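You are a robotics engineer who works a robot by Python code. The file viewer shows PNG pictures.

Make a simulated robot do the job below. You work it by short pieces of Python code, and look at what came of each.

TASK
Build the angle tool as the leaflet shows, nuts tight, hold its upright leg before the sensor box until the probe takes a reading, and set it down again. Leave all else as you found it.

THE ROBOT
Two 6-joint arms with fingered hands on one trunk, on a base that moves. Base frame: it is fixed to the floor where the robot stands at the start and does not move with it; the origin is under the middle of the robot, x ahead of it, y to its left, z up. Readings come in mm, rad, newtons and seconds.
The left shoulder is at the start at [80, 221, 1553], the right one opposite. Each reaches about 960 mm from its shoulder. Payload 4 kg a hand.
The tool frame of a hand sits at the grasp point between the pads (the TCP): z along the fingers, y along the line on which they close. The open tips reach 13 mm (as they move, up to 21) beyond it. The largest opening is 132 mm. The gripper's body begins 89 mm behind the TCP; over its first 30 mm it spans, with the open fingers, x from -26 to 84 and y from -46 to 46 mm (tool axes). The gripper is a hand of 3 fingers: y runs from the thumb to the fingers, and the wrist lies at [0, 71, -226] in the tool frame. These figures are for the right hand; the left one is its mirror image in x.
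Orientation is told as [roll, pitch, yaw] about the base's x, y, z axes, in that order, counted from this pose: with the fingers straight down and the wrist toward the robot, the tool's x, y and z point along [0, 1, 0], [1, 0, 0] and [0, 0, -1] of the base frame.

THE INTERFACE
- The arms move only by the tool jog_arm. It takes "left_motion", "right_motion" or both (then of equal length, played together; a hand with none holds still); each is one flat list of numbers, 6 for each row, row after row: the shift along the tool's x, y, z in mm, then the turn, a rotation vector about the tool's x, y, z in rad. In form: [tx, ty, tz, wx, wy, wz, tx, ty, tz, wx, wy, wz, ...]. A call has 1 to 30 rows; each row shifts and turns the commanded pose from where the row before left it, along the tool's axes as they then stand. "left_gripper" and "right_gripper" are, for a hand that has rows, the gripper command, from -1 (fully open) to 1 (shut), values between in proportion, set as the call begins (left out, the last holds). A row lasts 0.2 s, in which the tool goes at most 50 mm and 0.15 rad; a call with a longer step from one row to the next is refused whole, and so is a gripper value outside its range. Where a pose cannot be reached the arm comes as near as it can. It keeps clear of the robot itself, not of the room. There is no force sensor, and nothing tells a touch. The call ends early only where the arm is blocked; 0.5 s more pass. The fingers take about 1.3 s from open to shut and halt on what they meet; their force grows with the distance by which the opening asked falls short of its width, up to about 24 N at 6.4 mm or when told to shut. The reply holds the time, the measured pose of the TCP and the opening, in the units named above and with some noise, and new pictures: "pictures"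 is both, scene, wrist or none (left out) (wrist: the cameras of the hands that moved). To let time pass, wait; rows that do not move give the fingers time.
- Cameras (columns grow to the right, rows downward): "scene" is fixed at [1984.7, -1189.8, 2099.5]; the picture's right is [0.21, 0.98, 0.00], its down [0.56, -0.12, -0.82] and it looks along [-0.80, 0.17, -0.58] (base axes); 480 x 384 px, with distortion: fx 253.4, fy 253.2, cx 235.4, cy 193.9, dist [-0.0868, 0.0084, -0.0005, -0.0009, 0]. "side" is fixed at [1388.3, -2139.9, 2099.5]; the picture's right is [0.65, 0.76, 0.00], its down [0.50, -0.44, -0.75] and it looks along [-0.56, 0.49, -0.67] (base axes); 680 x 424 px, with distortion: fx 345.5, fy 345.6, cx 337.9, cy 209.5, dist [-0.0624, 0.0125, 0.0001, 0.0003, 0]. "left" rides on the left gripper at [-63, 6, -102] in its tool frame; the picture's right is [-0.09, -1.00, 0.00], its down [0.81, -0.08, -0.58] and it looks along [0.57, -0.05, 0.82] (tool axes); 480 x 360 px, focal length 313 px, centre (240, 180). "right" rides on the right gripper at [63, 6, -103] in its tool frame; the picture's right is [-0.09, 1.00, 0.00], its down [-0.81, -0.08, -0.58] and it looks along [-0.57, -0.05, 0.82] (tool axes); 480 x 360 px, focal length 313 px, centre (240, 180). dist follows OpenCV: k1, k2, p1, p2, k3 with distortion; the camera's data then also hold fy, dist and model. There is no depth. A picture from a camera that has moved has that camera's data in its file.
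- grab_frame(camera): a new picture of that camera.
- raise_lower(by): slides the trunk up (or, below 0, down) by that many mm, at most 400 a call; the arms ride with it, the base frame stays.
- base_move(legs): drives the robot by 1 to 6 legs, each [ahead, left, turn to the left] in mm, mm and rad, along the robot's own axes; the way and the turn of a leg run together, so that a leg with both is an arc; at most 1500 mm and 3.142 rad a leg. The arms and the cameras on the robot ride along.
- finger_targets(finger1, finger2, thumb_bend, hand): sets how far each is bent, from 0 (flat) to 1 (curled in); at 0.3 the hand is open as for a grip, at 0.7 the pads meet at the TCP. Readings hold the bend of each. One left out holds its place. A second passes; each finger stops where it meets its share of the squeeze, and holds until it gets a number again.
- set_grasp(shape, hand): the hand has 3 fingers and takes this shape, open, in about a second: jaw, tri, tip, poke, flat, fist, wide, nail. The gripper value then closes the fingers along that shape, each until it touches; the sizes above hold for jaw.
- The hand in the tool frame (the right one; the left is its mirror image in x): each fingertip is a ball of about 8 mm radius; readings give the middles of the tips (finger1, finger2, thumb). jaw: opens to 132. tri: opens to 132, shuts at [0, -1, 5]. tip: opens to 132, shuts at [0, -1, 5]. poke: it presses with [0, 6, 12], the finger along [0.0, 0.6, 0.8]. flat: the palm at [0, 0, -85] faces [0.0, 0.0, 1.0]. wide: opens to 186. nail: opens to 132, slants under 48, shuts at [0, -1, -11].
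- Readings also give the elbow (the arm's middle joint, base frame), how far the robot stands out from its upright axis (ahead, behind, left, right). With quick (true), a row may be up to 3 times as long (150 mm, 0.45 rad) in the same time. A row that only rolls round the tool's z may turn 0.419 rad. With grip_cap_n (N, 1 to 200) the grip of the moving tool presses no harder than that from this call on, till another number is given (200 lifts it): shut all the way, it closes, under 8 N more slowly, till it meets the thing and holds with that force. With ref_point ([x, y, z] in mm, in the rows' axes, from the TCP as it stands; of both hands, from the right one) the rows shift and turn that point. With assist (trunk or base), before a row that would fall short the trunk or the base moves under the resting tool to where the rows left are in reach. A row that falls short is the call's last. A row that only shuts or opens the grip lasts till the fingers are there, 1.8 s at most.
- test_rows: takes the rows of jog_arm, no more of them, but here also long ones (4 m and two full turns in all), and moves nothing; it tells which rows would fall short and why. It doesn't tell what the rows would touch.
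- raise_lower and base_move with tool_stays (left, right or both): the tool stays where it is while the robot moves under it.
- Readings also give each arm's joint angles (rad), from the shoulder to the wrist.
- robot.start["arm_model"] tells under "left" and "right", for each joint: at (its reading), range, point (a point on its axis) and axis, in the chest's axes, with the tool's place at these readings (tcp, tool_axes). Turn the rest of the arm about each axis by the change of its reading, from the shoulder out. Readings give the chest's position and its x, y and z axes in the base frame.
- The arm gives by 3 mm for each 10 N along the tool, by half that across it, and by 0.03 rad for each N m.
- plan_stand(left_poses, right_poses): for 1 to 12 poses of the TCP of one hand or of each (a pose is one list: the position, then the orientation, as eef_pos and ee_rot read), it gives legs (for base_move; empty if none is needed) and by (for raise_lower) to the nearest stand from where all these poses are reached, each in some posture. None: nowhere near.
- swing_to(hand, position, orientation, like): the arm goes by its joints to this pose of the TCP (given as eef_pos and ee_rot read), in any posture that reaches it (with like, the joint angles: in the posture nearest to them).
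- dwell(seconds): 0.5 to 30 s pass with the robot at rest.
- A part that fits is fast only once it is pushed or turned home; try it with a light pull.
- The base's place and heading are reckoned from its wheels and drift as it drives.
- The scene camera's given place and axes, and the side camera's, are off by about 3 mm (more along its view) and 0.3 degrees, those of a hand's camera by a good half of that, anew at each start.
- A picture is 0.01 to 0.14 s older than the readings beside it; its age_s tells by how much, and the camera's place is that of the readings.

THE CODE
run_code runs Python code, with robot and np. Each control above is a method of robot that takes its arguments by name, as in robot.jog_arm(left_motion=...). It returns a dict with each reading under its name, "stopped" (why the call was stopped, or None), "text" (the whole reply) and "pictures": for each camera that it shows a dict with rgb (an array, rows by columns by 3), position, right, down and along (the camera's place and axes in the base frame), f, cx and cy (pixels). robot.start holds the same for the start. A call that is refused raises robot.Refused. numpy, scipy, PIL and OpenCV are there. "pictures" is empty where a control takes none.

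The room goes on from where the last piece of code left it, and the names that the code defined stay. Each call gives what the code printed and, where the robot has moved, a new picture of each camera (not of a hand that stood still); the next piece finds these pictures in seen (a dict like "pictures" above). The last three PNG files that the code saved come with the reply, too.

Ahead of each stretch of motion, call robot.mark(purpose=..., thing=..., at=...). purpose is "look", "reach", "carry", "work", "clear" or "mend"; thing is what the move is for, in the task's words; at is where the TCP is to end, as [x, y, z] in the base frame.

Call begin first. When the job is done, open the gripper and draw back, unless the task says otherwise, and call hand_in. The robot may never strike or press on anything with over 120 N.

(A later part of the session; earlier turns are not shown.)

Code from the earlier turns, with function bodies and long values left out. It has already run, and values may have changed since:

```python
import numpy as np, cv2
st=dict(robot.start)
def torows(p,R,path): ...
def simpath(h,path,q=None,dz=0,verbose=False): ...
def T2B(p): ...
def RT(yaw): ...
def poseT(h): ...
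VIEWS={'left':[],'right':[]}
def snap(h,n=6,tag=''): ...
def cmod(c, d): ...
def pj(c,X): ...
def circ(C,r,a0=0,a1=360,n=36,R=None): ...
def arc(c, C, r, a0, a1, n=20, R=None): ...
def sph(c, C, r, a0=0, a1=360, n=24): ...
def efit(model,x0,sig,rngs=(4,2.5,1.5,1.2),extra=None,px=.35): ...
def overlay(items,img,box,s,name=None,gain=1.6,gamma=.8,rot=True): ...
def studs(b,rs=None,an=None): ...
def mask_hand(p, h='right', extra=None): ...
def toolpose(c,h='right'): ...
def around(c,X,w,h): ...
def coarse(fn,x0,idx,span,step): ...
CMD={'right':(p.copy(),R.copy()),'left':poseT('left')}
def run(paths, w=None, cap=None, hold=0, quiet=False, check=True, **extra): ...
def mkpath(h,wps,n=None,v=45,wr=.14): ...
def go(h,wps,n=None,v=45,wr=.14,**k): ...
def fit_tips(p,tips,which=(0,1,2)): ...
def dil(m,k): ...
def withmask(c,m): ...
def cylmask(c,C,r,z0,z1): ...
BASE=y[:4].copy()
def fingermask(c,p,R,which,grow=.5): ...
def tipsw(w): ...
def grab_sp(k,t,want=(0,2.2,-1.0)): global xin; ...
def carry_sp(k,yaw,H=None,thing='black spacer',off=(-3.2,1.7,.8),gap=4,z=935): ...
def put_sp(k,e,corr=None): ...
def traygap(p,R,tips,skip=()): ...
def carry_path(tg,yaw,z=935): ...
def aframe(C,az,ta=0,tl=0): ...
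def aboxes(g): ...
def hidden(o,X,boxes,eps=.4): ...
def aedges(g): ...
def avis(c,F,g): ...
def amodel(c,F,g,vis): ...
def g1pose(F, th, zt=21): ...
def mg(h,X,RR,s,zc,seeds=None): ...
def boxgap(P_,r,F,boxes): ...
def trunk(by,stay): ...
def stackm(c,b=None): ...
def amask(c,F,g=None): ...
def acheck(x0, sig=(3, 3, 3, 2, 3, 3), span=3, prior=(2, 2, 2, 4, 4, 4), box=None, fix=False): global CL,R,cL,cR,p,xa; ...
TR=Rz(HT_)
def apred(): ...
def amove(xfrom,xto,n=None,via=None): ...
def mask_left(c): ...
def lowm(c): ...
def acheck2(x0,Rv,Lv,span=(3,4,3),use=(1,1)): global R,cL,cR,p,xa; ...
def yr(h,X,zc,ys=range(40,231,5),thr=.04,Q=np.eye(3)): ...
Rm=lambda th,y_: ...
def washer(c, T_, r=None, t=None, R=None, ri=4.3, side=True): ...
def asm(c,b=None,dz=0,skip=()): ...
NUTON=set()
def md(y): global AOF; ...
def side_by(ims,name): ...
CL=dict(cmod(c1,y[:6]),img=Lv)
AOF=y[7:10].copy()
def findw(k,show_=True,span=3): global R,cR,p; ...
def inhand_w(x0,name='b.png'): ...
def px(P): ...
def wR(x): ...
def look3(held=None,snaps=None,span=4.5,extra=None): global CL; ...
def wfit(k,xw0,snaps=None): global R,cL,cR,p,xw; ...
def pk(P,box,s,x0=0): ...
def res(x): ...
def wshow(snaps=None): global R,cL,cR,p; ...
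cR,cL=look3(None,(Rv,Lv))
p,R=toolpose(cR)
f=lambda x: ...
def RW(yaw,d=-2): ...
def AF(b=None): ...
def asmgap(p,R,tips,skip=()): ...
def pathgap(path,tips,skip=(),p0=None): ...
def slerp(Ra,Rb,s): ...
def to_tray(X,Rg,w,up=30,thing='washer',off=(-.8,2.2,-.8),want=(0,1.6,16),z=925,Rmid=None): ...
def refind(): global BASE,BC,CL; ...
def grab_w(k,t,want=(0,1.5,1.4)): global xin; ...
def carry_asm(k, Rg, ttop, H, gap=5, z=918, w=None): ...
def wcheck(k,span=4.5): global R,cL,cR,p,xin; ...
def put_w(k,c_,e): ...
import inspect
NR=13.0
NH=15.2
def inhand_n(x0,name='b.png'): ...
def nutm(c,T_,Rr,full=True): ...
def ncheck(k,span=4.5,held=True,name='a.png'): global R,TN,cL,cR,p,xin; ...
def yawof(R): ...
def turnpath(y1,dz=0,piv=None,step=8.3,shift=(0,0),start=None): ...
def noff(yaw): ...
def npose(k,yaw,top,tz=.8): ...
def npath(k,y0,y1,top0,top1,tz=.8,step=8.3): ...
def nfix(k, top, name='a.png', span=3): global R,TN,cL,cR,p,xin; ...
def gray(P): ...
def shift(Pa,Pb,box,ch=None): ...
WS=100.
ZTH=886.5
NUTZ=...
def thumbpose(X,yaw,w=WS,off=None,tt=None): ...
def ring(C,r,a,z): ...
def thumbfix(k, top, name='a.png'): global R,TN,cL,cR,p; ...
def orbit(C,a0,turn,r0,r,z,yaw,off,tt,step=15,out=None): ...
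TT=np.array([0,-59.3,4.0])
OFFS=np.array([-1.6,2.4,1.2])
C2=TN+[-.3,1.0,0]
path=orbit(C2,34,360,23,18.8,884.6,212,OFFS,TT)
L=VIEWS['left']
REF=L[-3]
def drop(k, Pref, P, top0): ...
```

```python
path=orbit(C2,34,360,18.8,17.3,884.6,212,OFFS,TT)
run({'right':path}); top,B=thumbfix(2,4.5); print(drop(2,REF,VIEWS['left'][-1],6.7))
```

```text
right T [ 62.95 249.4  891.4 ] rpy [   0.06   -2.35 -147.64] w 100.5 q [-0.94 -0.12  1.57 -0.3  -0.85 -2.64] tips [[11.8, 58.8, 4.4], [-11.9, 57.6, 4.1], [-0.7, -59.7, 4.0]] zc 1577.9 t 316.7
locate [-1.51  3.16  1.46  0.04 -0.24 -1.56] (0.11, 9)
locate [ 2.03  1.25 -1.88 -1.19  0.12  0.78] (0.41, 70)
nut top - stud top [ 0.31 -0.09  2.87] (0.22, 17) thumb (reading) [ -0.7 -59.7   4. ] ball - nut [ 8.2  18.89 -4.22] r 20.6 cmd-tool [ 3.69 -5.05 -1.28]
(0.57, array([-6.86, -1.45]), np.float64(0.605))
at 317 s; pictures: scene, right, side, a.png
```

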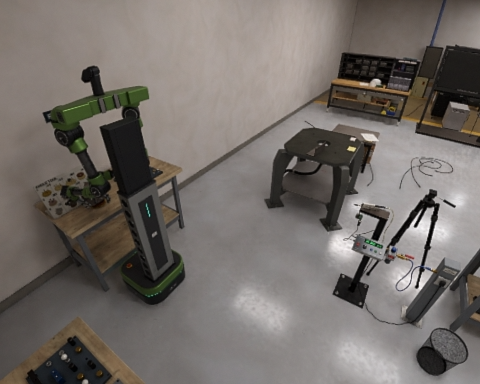

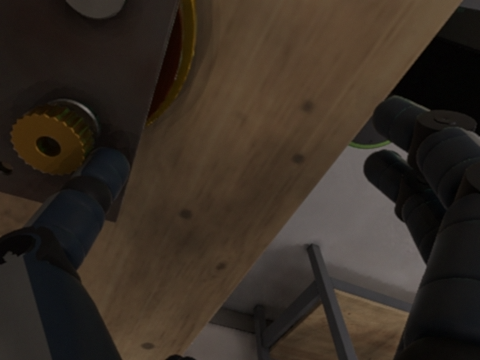

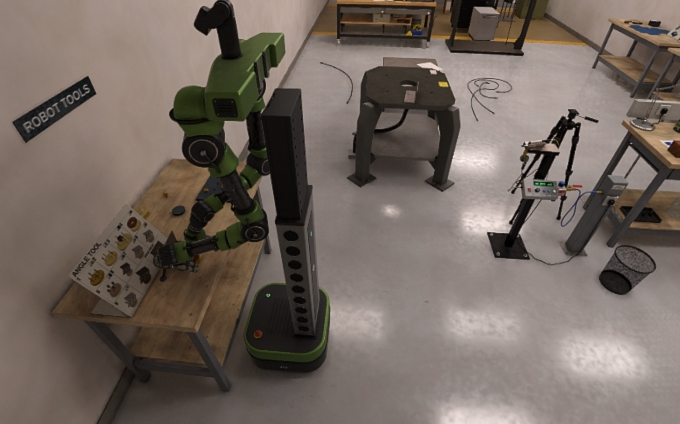

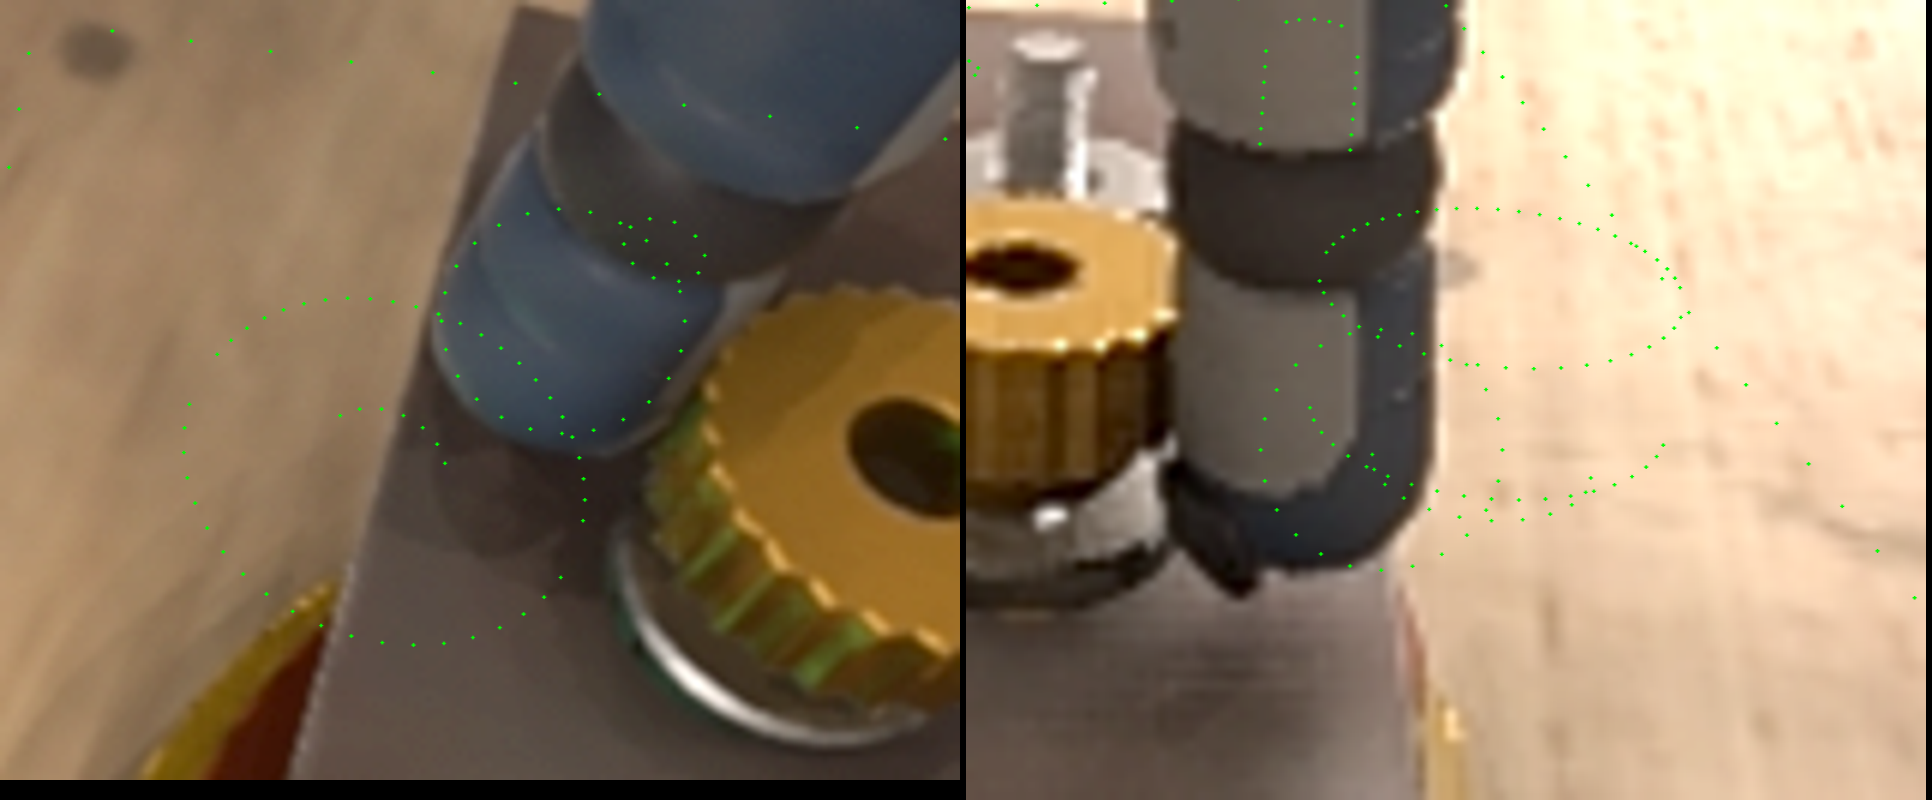

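```python
Lv=snap('left',8);c=withmask(dict(CL,img=Lv),mask_left(CL)|dil(mask_hand(Lv),1))
Bold=BASE.copy()
f=lambda b:asm(c,b)
x0=coarse(f,BASE+[30,0,0,0],(0,1,3),(15,15,16),(1.5,1.5,2));x,sd,q=efit(f,x0,(3,3,0,2),(3,2,1.2,1));print(x,x-BASE,q)
side_by([overlay(asm(dict(CL,img=Lv),x),Lv,(0,0,480,360),3,gain=1.4,gamma=.8)],'a.png')
X=studs(x)[2]+[0,0,52]
side_by([overlay([],Lv,around(CL,X,50,40),12,gain=1.7,gamma=.7)],'b.png')
```

```text
[160.04 243.57 834.06 -86.69] [ 26.88  -2.45   0.   -11.63] (0.39, 236)
at 317 s; pictures: a.png, b.png
```

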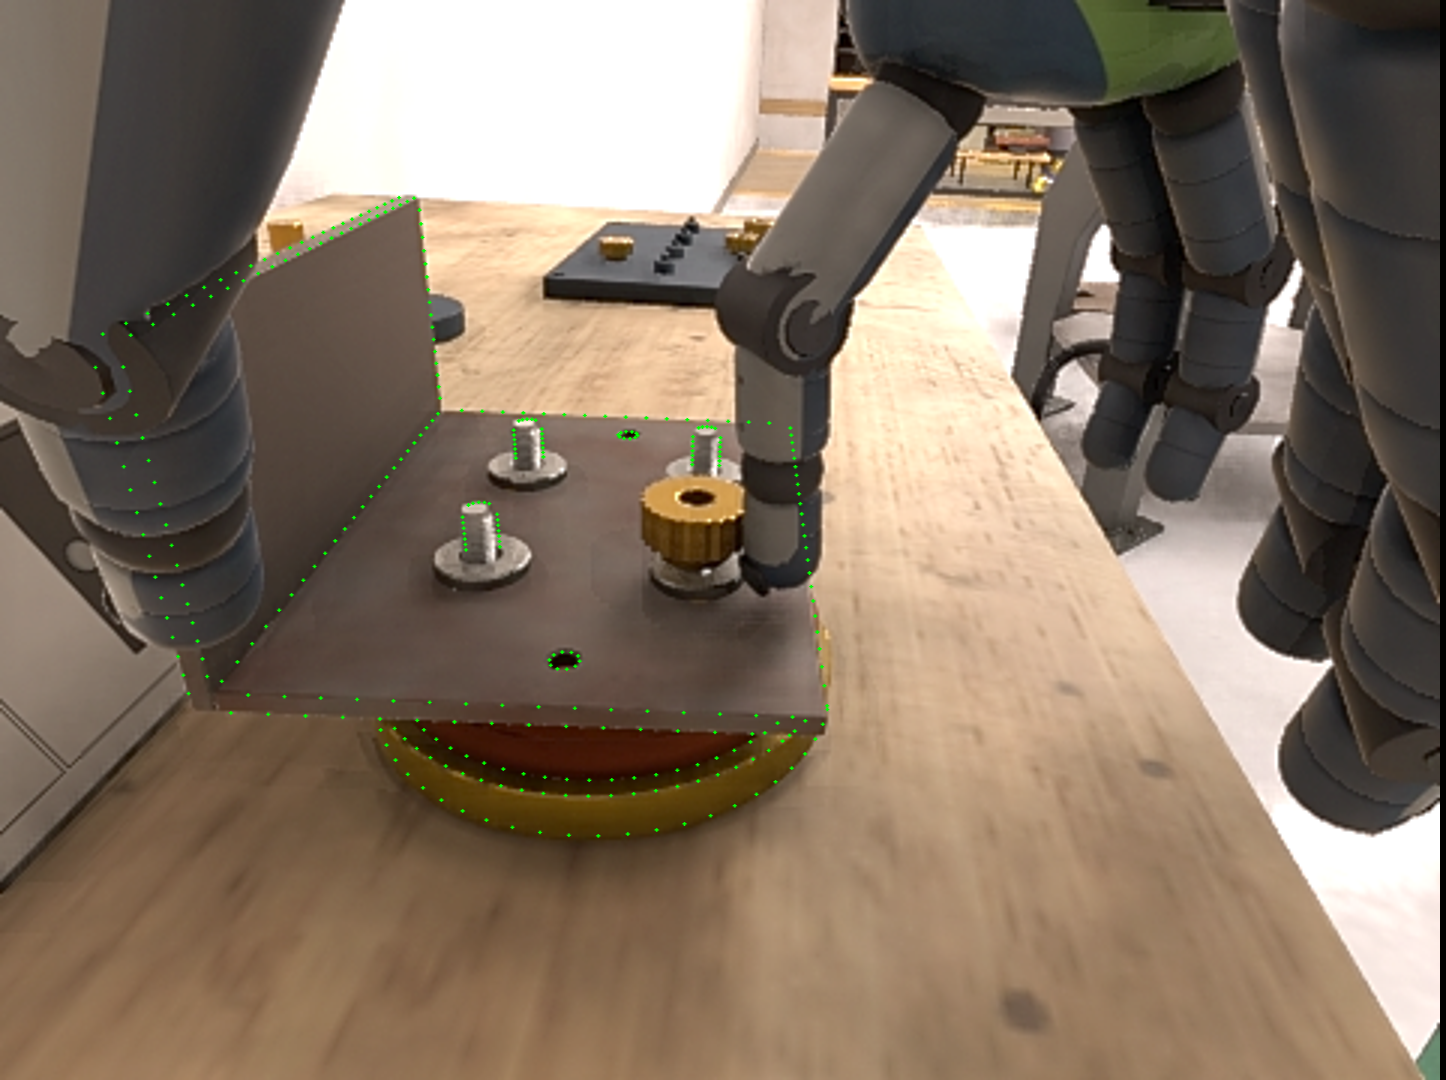

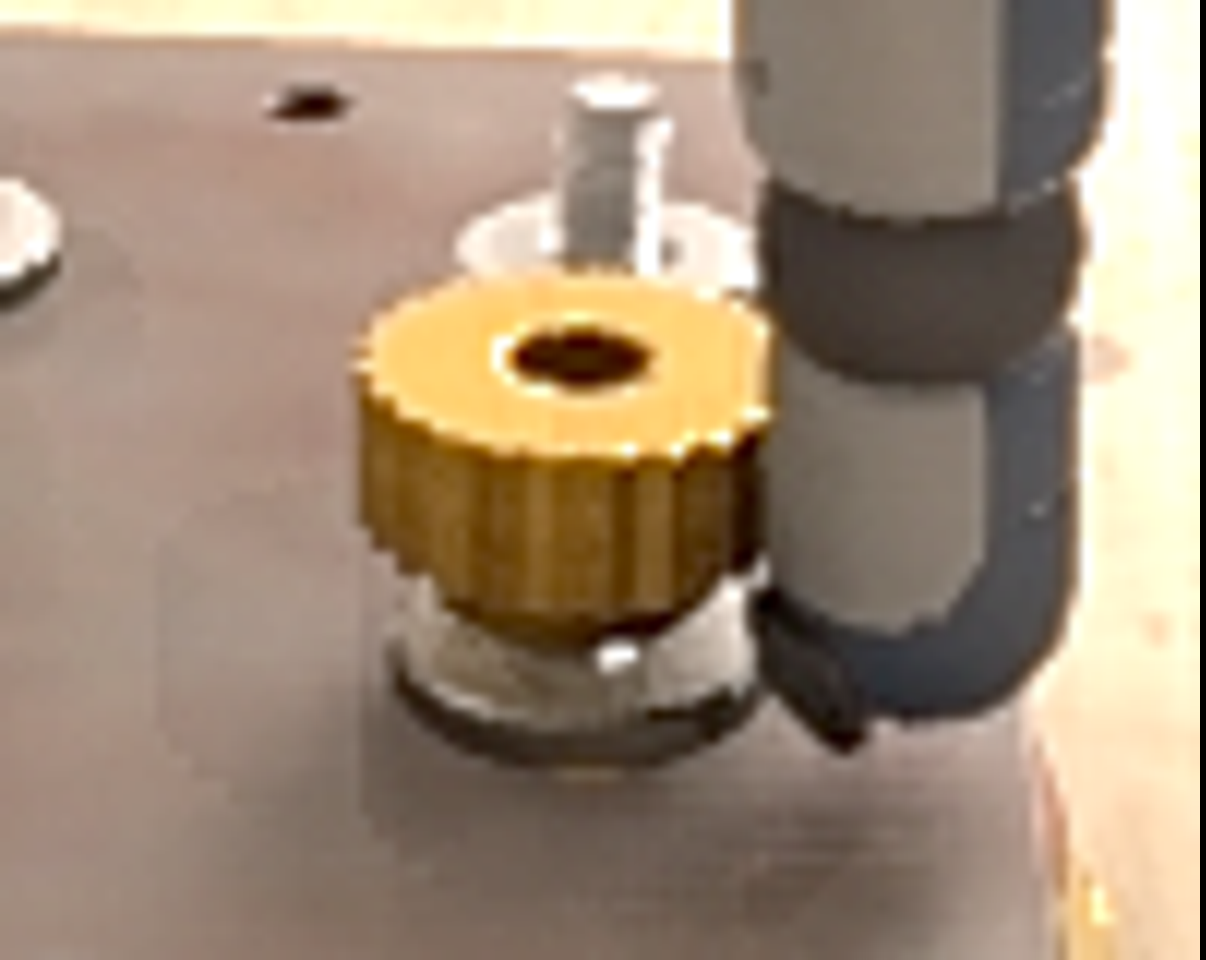

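```python
BASE=x.copy();BC=x[:3].copy();refind();print(BASE,studs(BASE).round(1))
top,B=thumbfix(2,5.5)
def nut_h(k,Lv,top,c=None):
    # left camera only: nut centre fixed on the stud's axis
    c=c or Lv['cam'];S=studs(BASE)[k]+[0,0,54];pR,RR=poseT('right');b=withmask(c,fingermask(c,pR,RR,[0,1,2],1.5));I=np.eye(3)
    f=lambda x:nutm(b,S+[x[0],0,x[1]],I)+[(b,circ(S+[x[0],0,x[1]-.5],4.45,n=16))]
    x0=coarse(f,np.array([0,top]),(1,),(2.5,),(.25,));x,sd,q=efit(f,x0,[.6,2],(1.5,1.2,1));return x,q
print(nut_h(2,VIEWS['left'][-1],5.5))
```

```text
base moved [0. 0. 0. 0.] (0.39, 237)
Traceback (most recent call last):
  File "code187", line 1, in <module>
    BASE=x.copy();BC=x[:3].copy();refind();print(BASE,studs(BASE).round(1))
                                                      ^^^^^^^^^^^^^^^^^
AttributeError: 'list' object has no attribute 'round'. Did you mean: 'count'?
at 317 s; pictures: none, as the robot has not moved
```

```python
print(BASE,np.round(studs(BASE),1))
top,B=thumbfix(2,5.5)
def nut_h(k,Lv,top,c=None):
    # left camera only: nut centre fixed on the stud's axis
    c=c or Lv['cam'];S=studs(BASE)[k]+[0,0,54];pR,RR=poseT('right');b=withmask(c,fingermask(c,pR,RR,[0,1,2],1.5));I=np.eye(3)
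    f=lambda x:nutm(b,S+[x[0],0,x[1]],I)+[(b,circ(S+[x[0],0,x[1]-.5],4.45,n=16))]
    x0=coarse(f,np.array([0,top]),(1,),(2.5,),(.25,));x,sd,q=efit(f,x0,[.6,2],(1.5,1.2,1));return x,q
print(nut_h(2,VIEWS['left'][-1],5.5))
```

```text
[160.04 243.57 834.06 -86.69] [[187.6 217.1 834.1]
 [184.4 273.  834.1]
 [132.5 270.  834.1]
 [135.7 214.1 834.1]]
locate [ 1.59 -4.36 -0.84  0.61  3.21 -4.46] (0.34, 23)
locate [-0.47  0.29 -0.1  -0.98  1.44  2.24] (0.33, 231)
nut top - stud top [ 0.15 -0.26  5.47] (0.23, 48) thumb (reading) [ -0.7 -59.7   4. ] ball - nut [-20.67   7.85  -9.21] r 22.1 cmd-tool [0.93 2.73 1.04]
(array([0.14, 5.63]), (0.21, 61))
at 317 s; pictures: a.png
```

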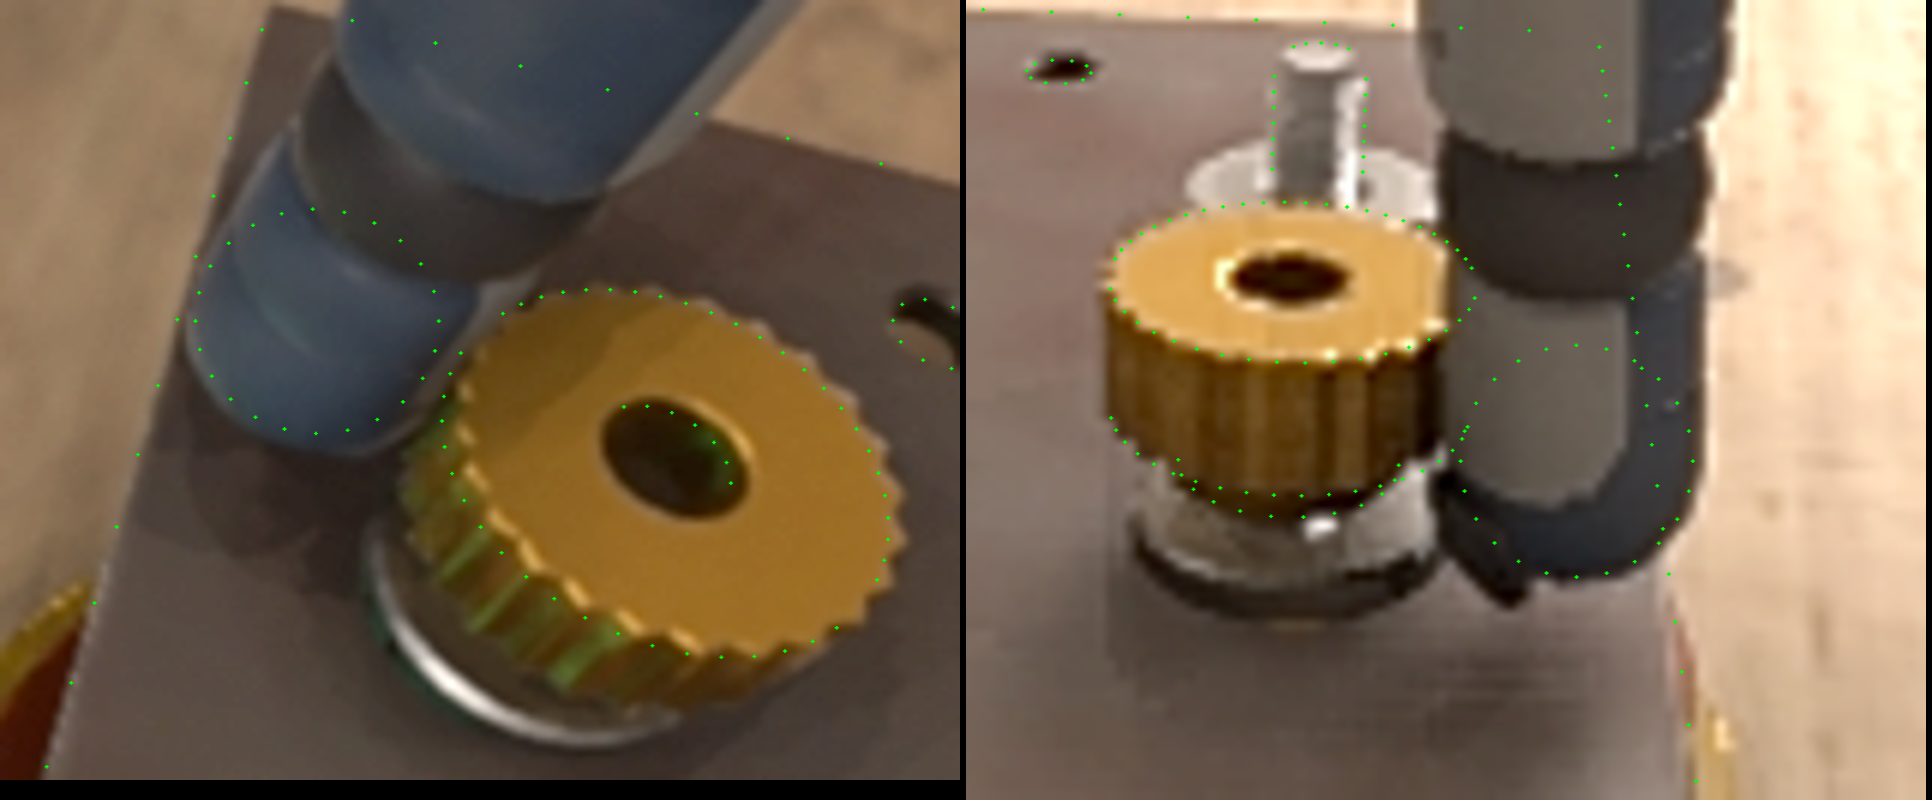

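```python
CL0=CL;CL=dict(cmod(CL0,np.array([-.1,1.35,-.15,-.6,0,0])))
Lv=snap('left',8);S=studs(BASE)[2]+[0,0,54]
c=withmask(dict(CL,img=Lv),mask_left(CL)|dil(mask_hand(Lv),1)|dil(cylmask(CL,S+[0,0,5.5],NR,-NH,1),4))
print(AOF);AOF0=np.array(AOF,float)
def f(x):
    global AOF
    AOF=AOF0+x[4:7];o=asm(c,x[:4]);AOF=AOF0;return o
x,sd,q=efit(f,np.r_[BASE,0,0,0],(3,3,0,2,.6,.6,.6),(3,2,1.2,1));print(x,sd,q)
x2,sd,q=efit(lambda b:asm(c,b),BASE,(3,3,0,2),(3,2,1.2,1));print(x2,q)
AOF=AOF0+x[4:7]
side_by([overlay(asm(dict(CL,img=Lv),x[:4]),Lv,(170,70,440,250),7,gain=1.4,gamma=.8)],'a.png');AOF=AOF0
for k in range(4):
    S=studs(x)[k]
    for z in (890,905,920): print(k,z,yr('right',np.r_[S[:2],z],1576,ys=range(20,241,5)))
print('      ',''.join(('%-4d'%y) for y in range(20,241,20)))
```

```text
[ 0.7  -0.08  0.25]
[160.77 244.86 834.06 -87.02  -1.14  -0.08   0.43] [0.06 0.08 0.   0.12 0.09 0.11 0.13] (0.3, 232)
[159.94 244.89 834.06 -86.69] (0.39, 228)
0 890 ######################################.......
0 905 ######################################.......
0 920 ..........############################.......
1 890 ...........#############################.....
1 905 #######################################......
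1 920 #######################################......
2 890 ########################################.....
2 905 #.........##############################.....
2 920 .............###########################.....
3 890 ..........#############################......
3 905 ............###########################......
3 920 ..............#########################......
       20  40  60  80  100 120 140 160 180 200 220 240
at 317 s; pictures: a.png
```

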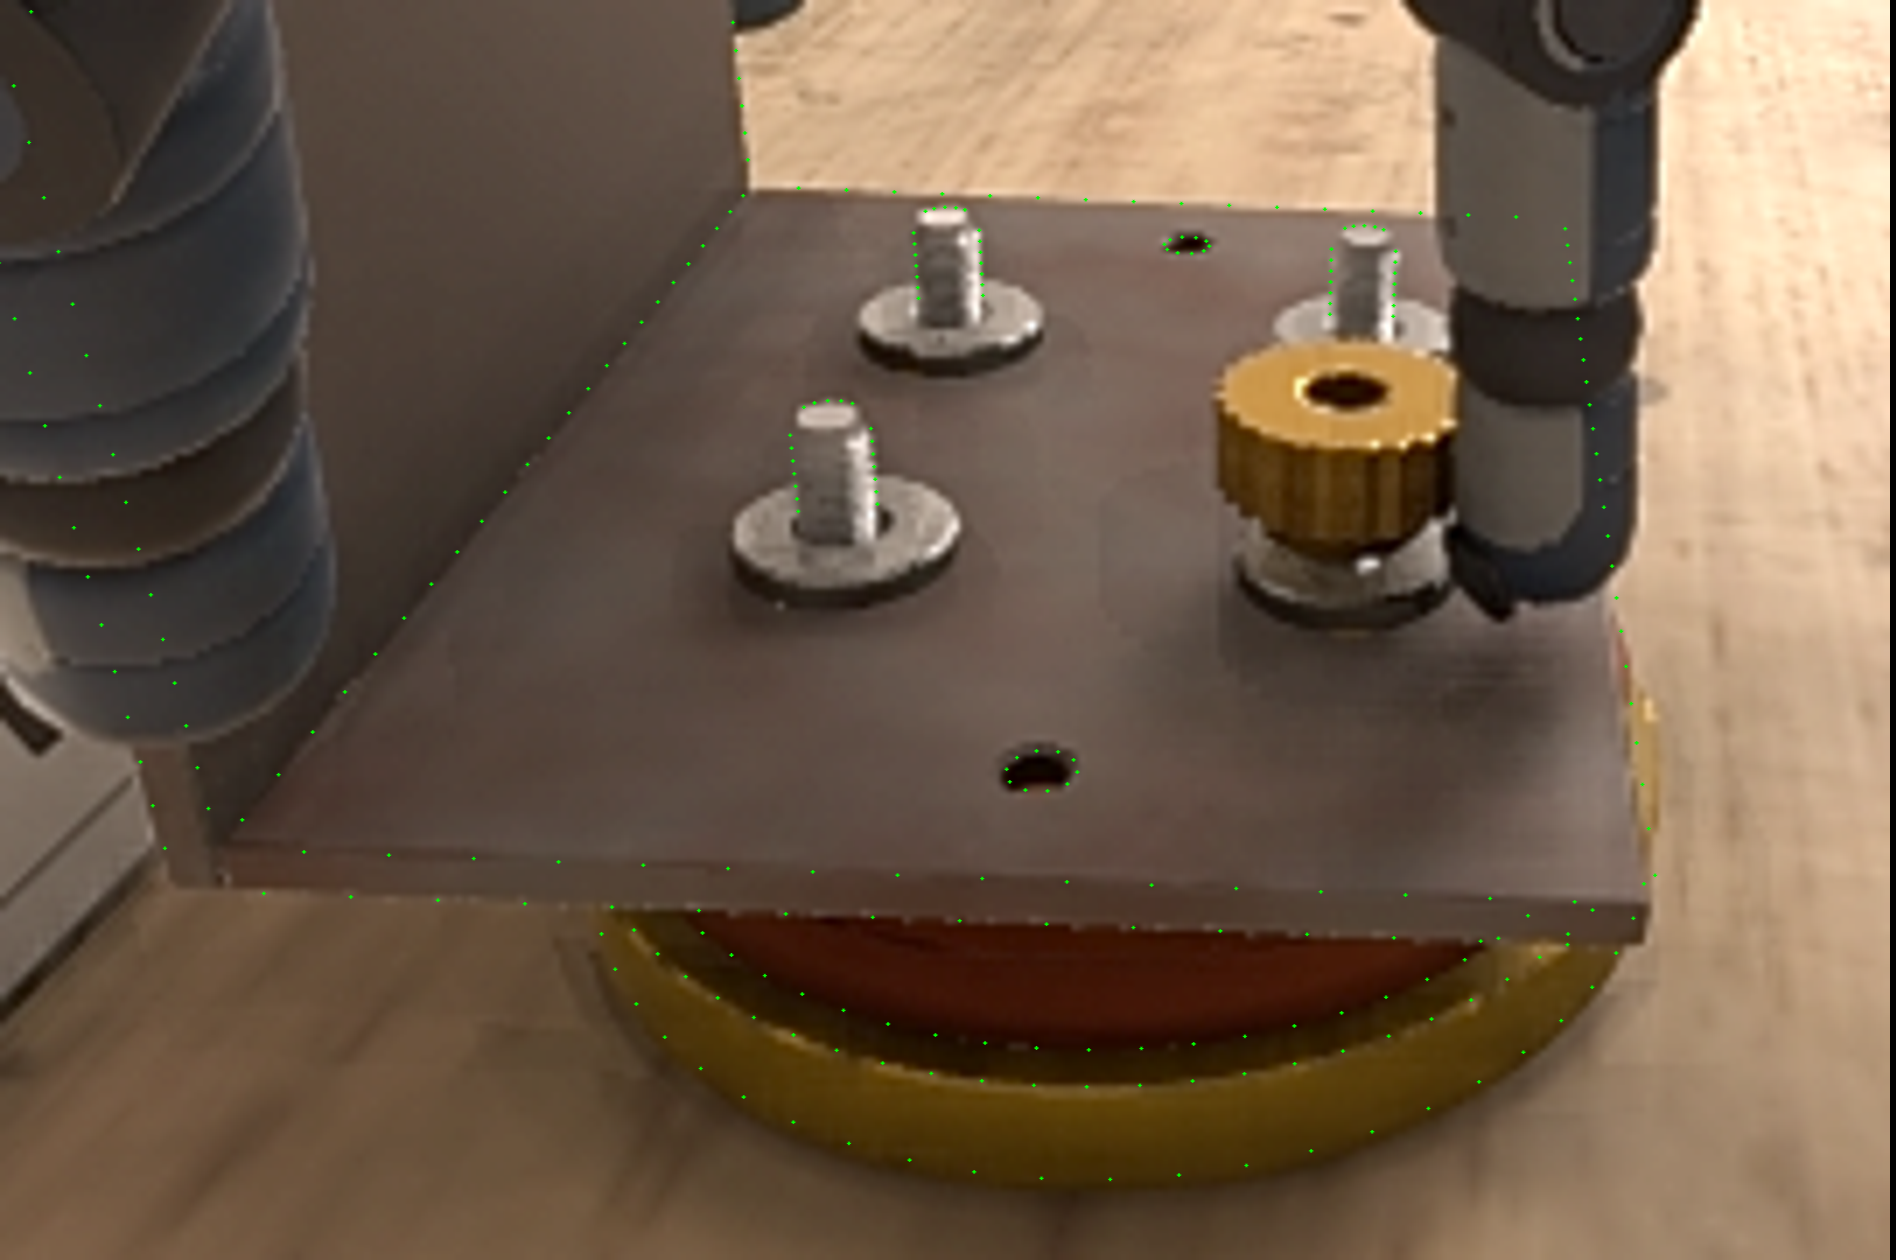

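```python
BASE=x[:4].copy();BC=BASE[:3].copy();AOF=AOF0+x[4:7]
PIV=np.array([-.4,1.7,0.])
def noff(yaw): 
    s=np.clip((205-yaw)/125,-.1,1.0);return np.array([-2.1,2.8,-.1])+s*np.array([-1.0,-.6,1.8])+NADJ
NADJ=np.zeros(3)
def npose(k,yaw,top,tz=.3,RR=RT):
    Rg=RR(yaw);return (studs(BASE)[k]+[0,0,54+top]+noff(yaw)-Rg@(PIV+[0,0,tz]),Rg)
def npath(k,y0,y1,top0,top1,tz=.3,step=8.4,RR=RT):
    n=int(np.ceil(abs(y1-y0)/step));return [npose(k,y0+(y1-y0)*i/n,top0+(top1-top0)*i/n,tz,RR) for i in range(1,n+1)]
p0,R0_=CMD['right'];pg,Rg=npose(2,212,5.5)
wps=[(p0+[-3,1,8],R0_),(p0+[10,3,21],R0_),(pg+[-14,-4,21],Rg),(pg+[0,0,15],Rg)]
way=mkpath('right',wps,n=[1,1,2,1])
path=way+[(pg,Rg)]+npath(2,212,-30,5.5,5)
ms,q=simpath('right',[(T2B(a),TR@b) for a,b in path]);print([(round(yawof(b)),round(float(m),2)) for (a,b),m in zip(path,ms)],q)
NUTZ[2]=893.6
for a,b in way: print(a.round(),asmgap(a-noff(212),b,tipsw(34)))
print(robot.test_rows(right_motion=torows(p0,R0_,path[:30]))['text'])
```

```text
[(212, 0.36), (212, 0.32), (212, 0.29), (212, 0.26), (212, 0.24), (212, 0.26), (204, 0.48), (195, 0.68), (187, 0.86), (179, 0.95), (170, 0.86), (162, 0.77), (154, 0.68), (145, 0.59), (137, 0.51), (129, 0.43), (120, 0.36), (112, 0.29), (104, 0.24), (95, 0.19), (87, 0.15), (78, 0.11), (70, 0.09), (62, 0.07), (53, 0.06), (45, 0.06), (37, 0.07), (28, 0.08), (20, 0.09), (12, 0.12), (3, 0.15), (355, 0.19), (347, 0.24), (338, 0.3), (330, 0.36)] [-0.65  0.31  0.    1.04  0.64 -1.64  1.12]
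[ 60. 249. 900.] {'leg': 107.2, 'plate': 23.7, 's0': 95.9, 's1': 80.6, 's2': 25.2, 's3': 56.4}
[ 73. 251. 913.] {'leg': 95.0, 'plate': 29.9, 's0': 90.2, 's1': 75.8, 's2': 20.5, 's3': 51.9}
[ 96. 261. 914.] {'leg': 72.7, 'plate': 30.5, 's0': 77.3, 's1': 56.2, 's2': 8.2, 's3': 48.6}
[119. 271. 915.] {'leg': 50.9, 'plate': 30.6, 's0': 69.5, 's1': 37.1, 's2': 9.6, 's3': 35.7}
[133. 275. 909.] {'leg': 35.6, 'plate': 24.6, 's0': 64.3, 's1': 23.5, 's2': 8.7, 's3': 28.4}
every row is in reach
right fingertips at the last pose, as now bent (base frame): [[102.0, -2016.0, 890.0], [82.0, -2003.0, 890.0], [158.0, -1913.0, 891.0]]
at 317 s; pictures: scene, side
```

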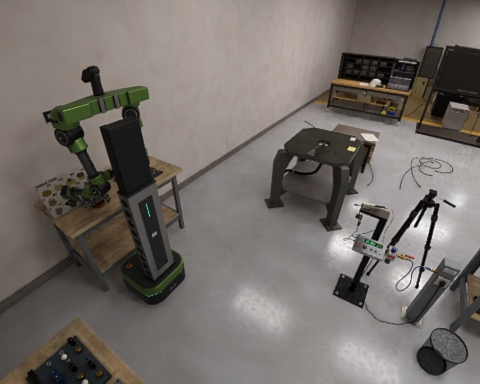

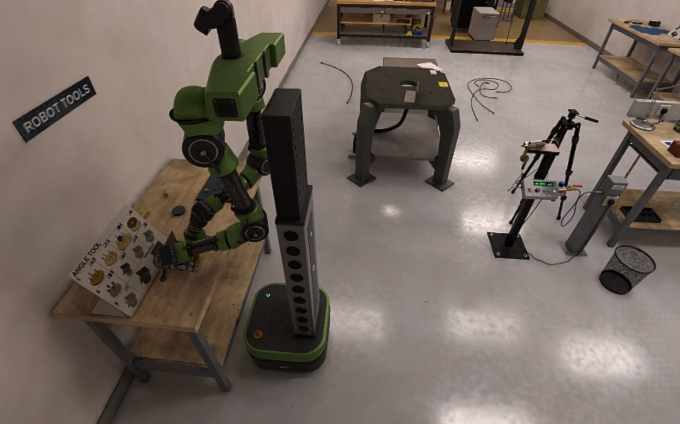

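```python
robot.mark(purpose='mend',thing='nut',at=list(T2B(pg)))
run({'right':way},w=32)
def track(k=None,top=None,quiet=False):
    # assembly's place from the resting left camera
    global BASE,BC
    Lv=snap('left',8);m=mask_left(CL)|dil(mask_hand(Lv),1)
    for j in NUTON: m=m|dil(cylmask(CL,np.r_[studs(BASE)[j][:2],NUTZ[j]],NR,-NH,1),4)
    c=withmask(dict(CL,img=Lv),m);f=lambda b:asm(c,b)
    x,sd,q=efit(f,BASE,(3,3,0,2),(2.5,1.5,1))
    if q[1]<170 or q[0]>.4:
        x0=coarse(f,BASE,(0,1,3),(9,9,12),(1.5,1.5,1.5));x,sd,q=efit(f,x0,(3,3,0,2),(2.5,1.5,1))
    d=x-BASE
    if not quiet: print('base moved',d,q)
    BASE=x;BC=x[:3].copy();Lv['cam']=dict(CL,img=Lv);return d,q,Lv
track();top,t=nfix(2,5.5)
pg,Rg=npose(2,212,5.5);path=[(pg,Rg)]+npath(2,212,-140,5.5,4.3,step=12.6)
ms,q=simpath('right',[(T2B(a),TR@b) for a,b in path]);print([(round(yawof(b)),round(float(m),2)) for (a,b),m in zip(path,ms)],q)
print(robot.test_rows(right_motion=torows(*CMD['right'],path[:30]))['text'])
```

```text
right T [135.01 274.05 907.7 ] rpy [   0.06   -0.46 -148.27] w 29.1 q [-0.84  0.03  1.45 -0.25 -0.83 -2.75] tips [[12.6, 19.7, 3.9], [-12.7, 20.2, 4.3], [0.4, -18.0, 2.5]] zc 1576.4 t 318.2
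base moved [-0.44 -0.05  0.   -0.08] (0.3, 184)
locate [ 0.57 -0.52  0.89  4.32  2.98  4.15] (0.13, 51)
locate [-0.07 -0.03  0.08  0.3   0.23  0.31] (0.32, 177)
nut top - stud top [-0.73 -0.63  5.43] (0.29, 61) right cam shift [-0.38  1.29] (0.34, 45) top in tool [-0.38  2.32 14.88] cmd-tool [-1.19  1.71  0.32]
[(212, 0.26), (199, 0.59), (187, 0.86), (174, 0.9), (162, 0.76), (149, 0.62), (137, 0.5), (124, 0.38), (111, 0.28), (99, 0.2), (86, 0.14), (74, 0.09), (61, 0.06), (49, 0.05), (36, 0.06), (23, 0.08), (11, 0.11), (358, 0.17), (346, 0.24), (333, 0.33), (321, 0.44), (308, 0.56), (295, 0.69), (283, 0.83), (270, 0.97), (258, 0.73), (245, 0.43), (233, 0.07), (220, -0.3)] [-0.81  0.03  0.    1.4  -0.1  -0.74  3.31]
right hand would fall short: row 29 (row 29: joint 6 at its end (1 is at the shoulder); short by 1.0 mm and 0.175 rad; another posture of the arm reaches the last pose; with assist the robot looks for a place from which the rows are in reach)
right fingertips at the last pose, as now bent (base frame): [[114.0, -1943.0, 890.0], [138.0, -1945.0, 890.0], [122.0, -1982.0, 892.0]]
at 318 s; pictures: scene, right, side, a.png
```

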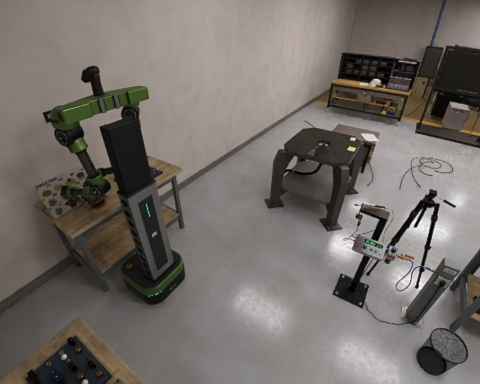

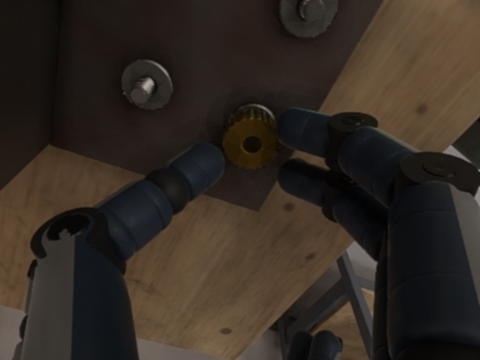

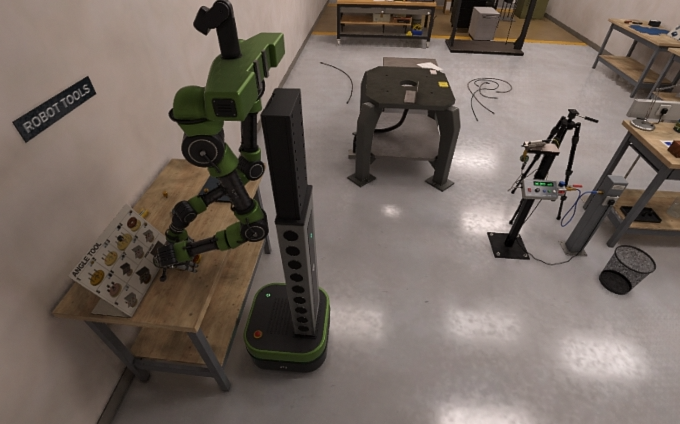

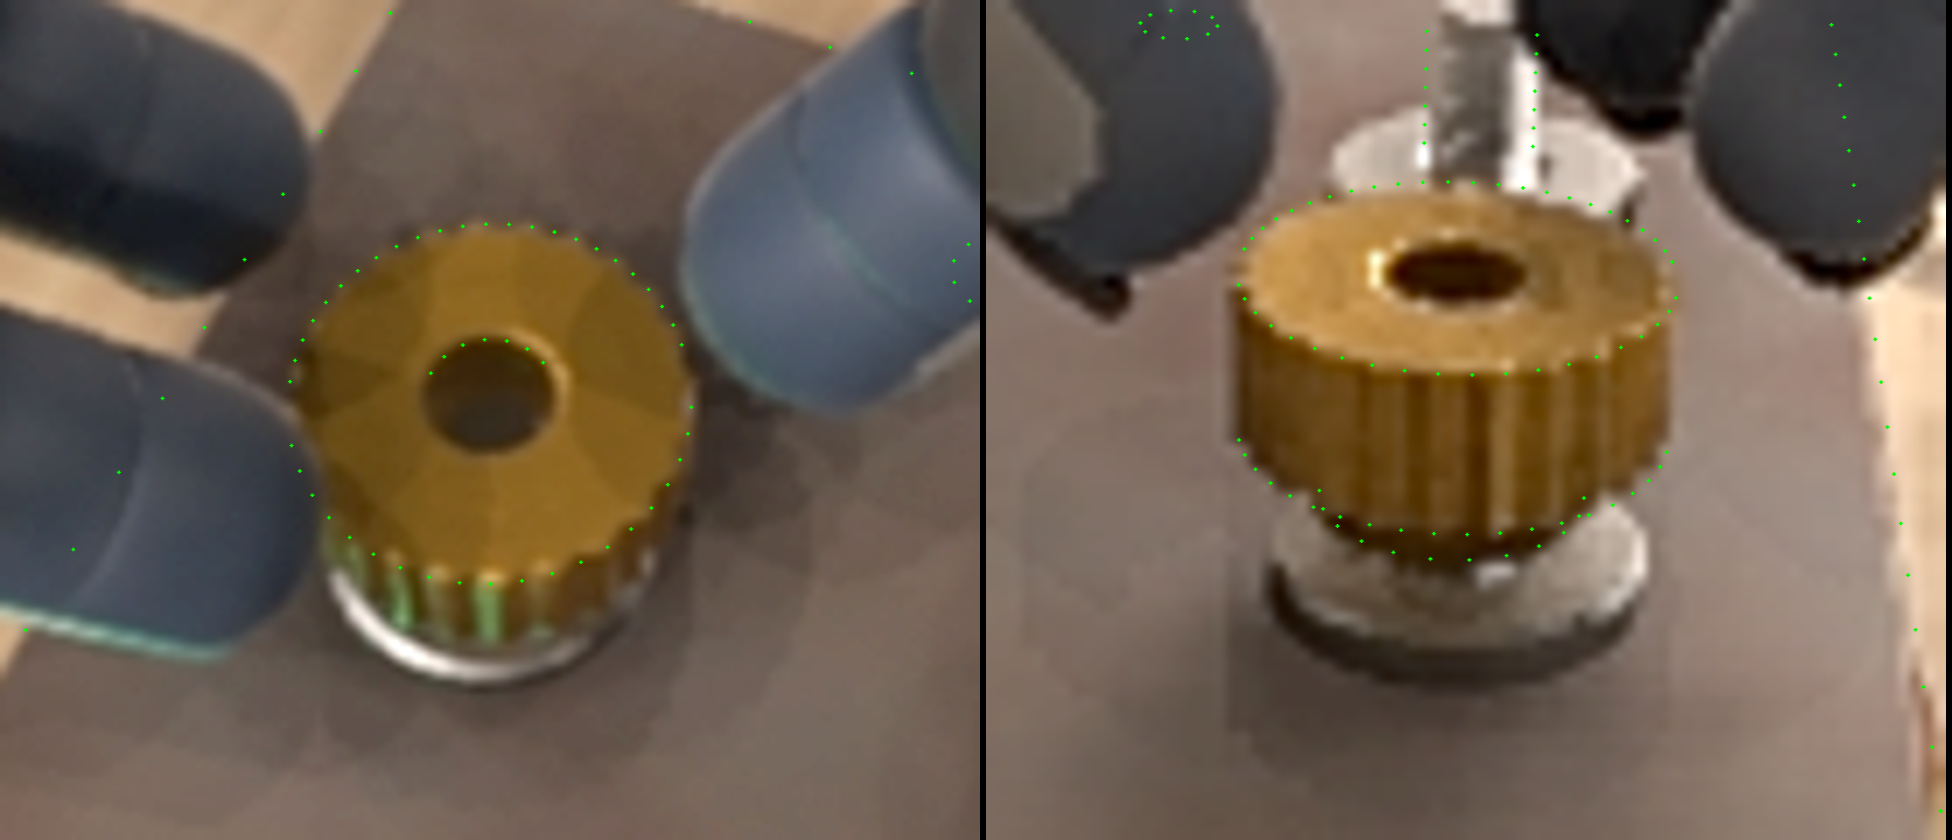

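```python
print(VIEWS['right'][-1]['tips'])
NADJ=np.array([-.2,-.2,0.])
pg,Rg=npose(2,212,5.4)
robot.mark(purpose='work',thing='nut',at=list(T2B(pg)))
go('right',[(pg,Rg)],n=[3],w=33)
top,t=nfix(2,5.4)
```

```text
[[ 12.6  19.7   3.9]
 [-12.7  20.2   4.3]
 [  0.4 -18.    2.5]]
right T [135.1  273.13 892.3 ] rpy [   0.06   -0.34 -148.27] w 33.0 q [-0.84  0.04  1.4  -0.26 -0.78 -2.74] tips [[11.4, 23.8, 5.6], [-12.0, 24.1, 4.8], [-0.8, -25.1, 3.3]] zc 1576.4 t 319.3
locate [ 0.9  -0.94  1.08  3.85  5.79  2.06] (0.12, 53)
locate [-0.04 -0.44 -0.05  1.06  1.96  1.01] (0.24, 200)
nut top - stud top [-0.67 -0.48  5.53] (0.12, 50) right cam shift [-0.52  0.85] (0.35, 51) top in tool [-0.93  2.16 -0.22] cmd-tool [-1.72  2.47  0.21]
at 319 s; pictures: scene, right, side, a.png
```

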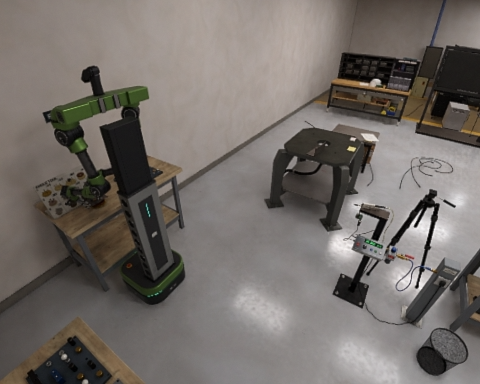

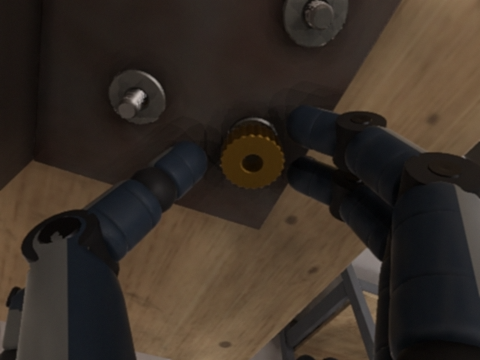

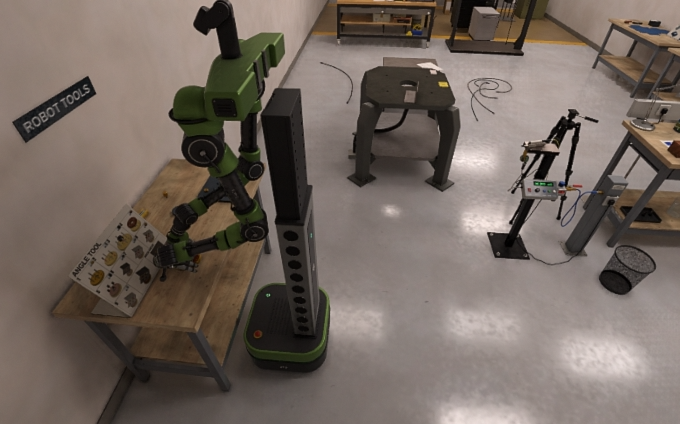

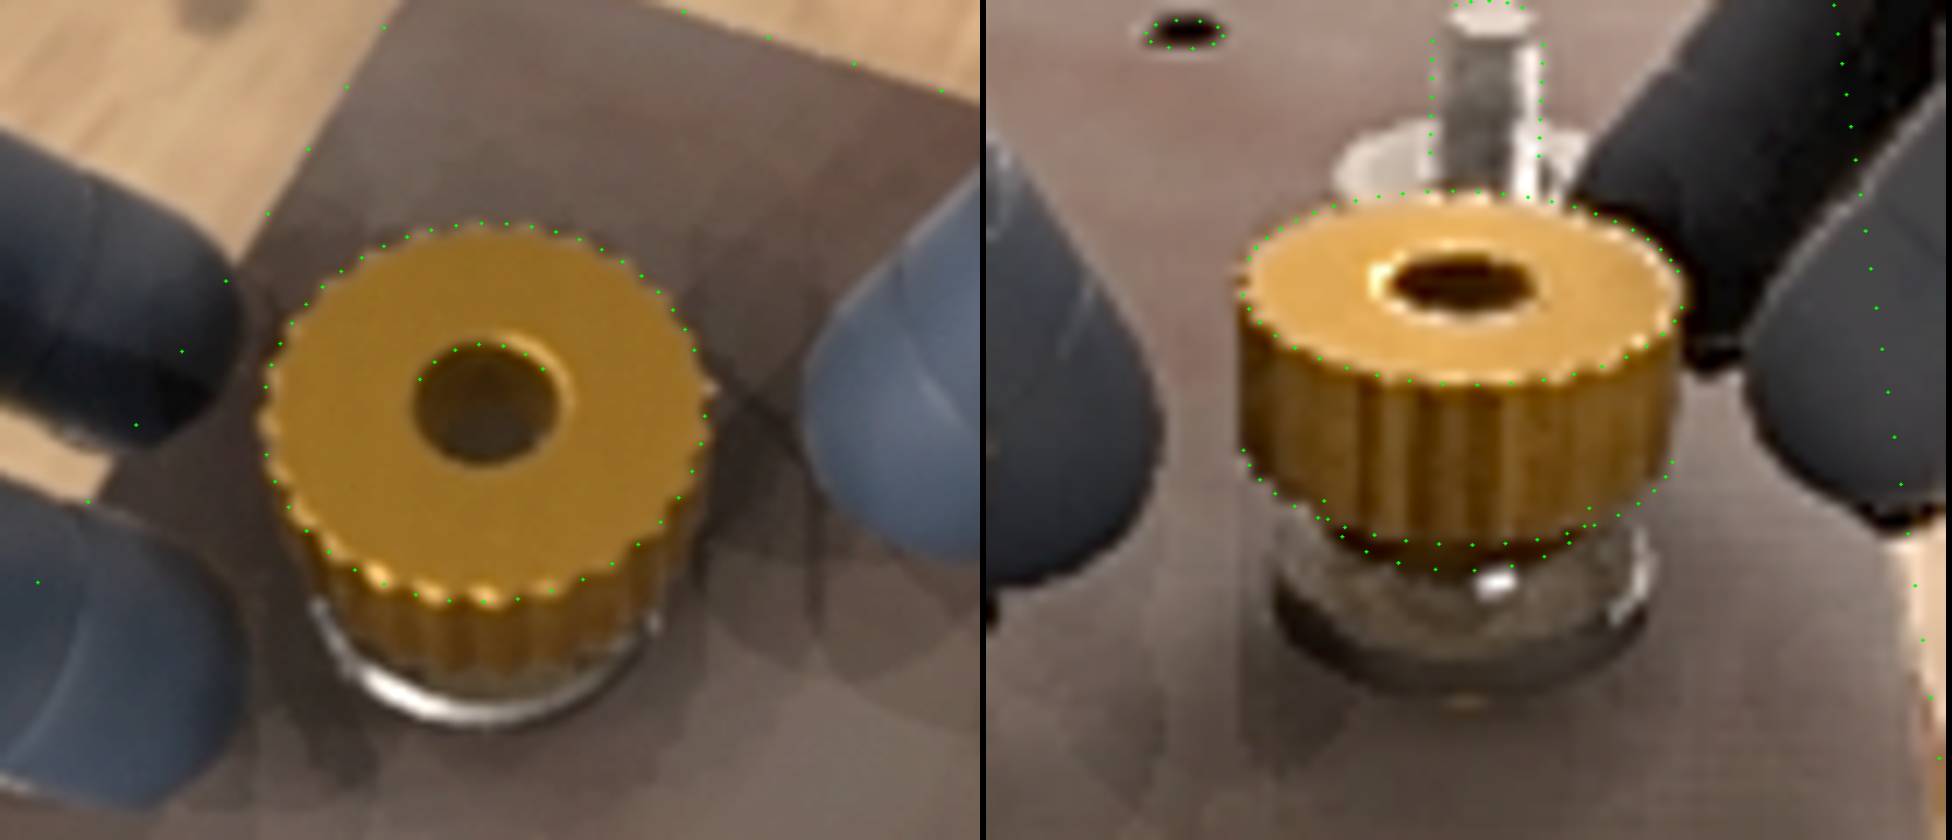

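```python
REF=VIEWS['left'][-1]
path=[CMD['right']]+npath(2,212,-20,5.4,4.7)
run({'right':path},w=0,cap=10)
Bprev=BASE.copy();track();top,t=nfix(2,4.7);print(drop(2,REF,VIEWS['left'][-1],5.5))
```

```text
right T [130.76 274.84 893.  ] rpy [ -0.4    0.11 -20.09] w 17.2 q [-0.67  0.34  1.01  0.58 -1.73  1.  ] tips [[11.3, 17.3, 4.9], [-11.6, 16.4, 4.3], [0.1, -17.0, 4.0]] zc 1577.9 t 326.5
base moved [-0.12 -0.53  0.    0.19] (0.22, 197)
locate [-0.1  -1.91  2.2  10.13  3.14  3.09] (0.25, 83)
locate [-0.03 -0.18 -0.28 -0.4   0.6   0.76] (0.23, 209)
nut top - stud top [-0.45 -0.23  4.88] (0.27, 37) right cam shift [-0.98 -0.77] (0.36, 29) top in tool [-1.63  1.31  1.63] cmd-tool [-2.44  2.6   0.19]
(0.66, array([-0.26, -0.86]), np.float64(0.98))
at 326 s; pictures: scene, right, side, a.png
```

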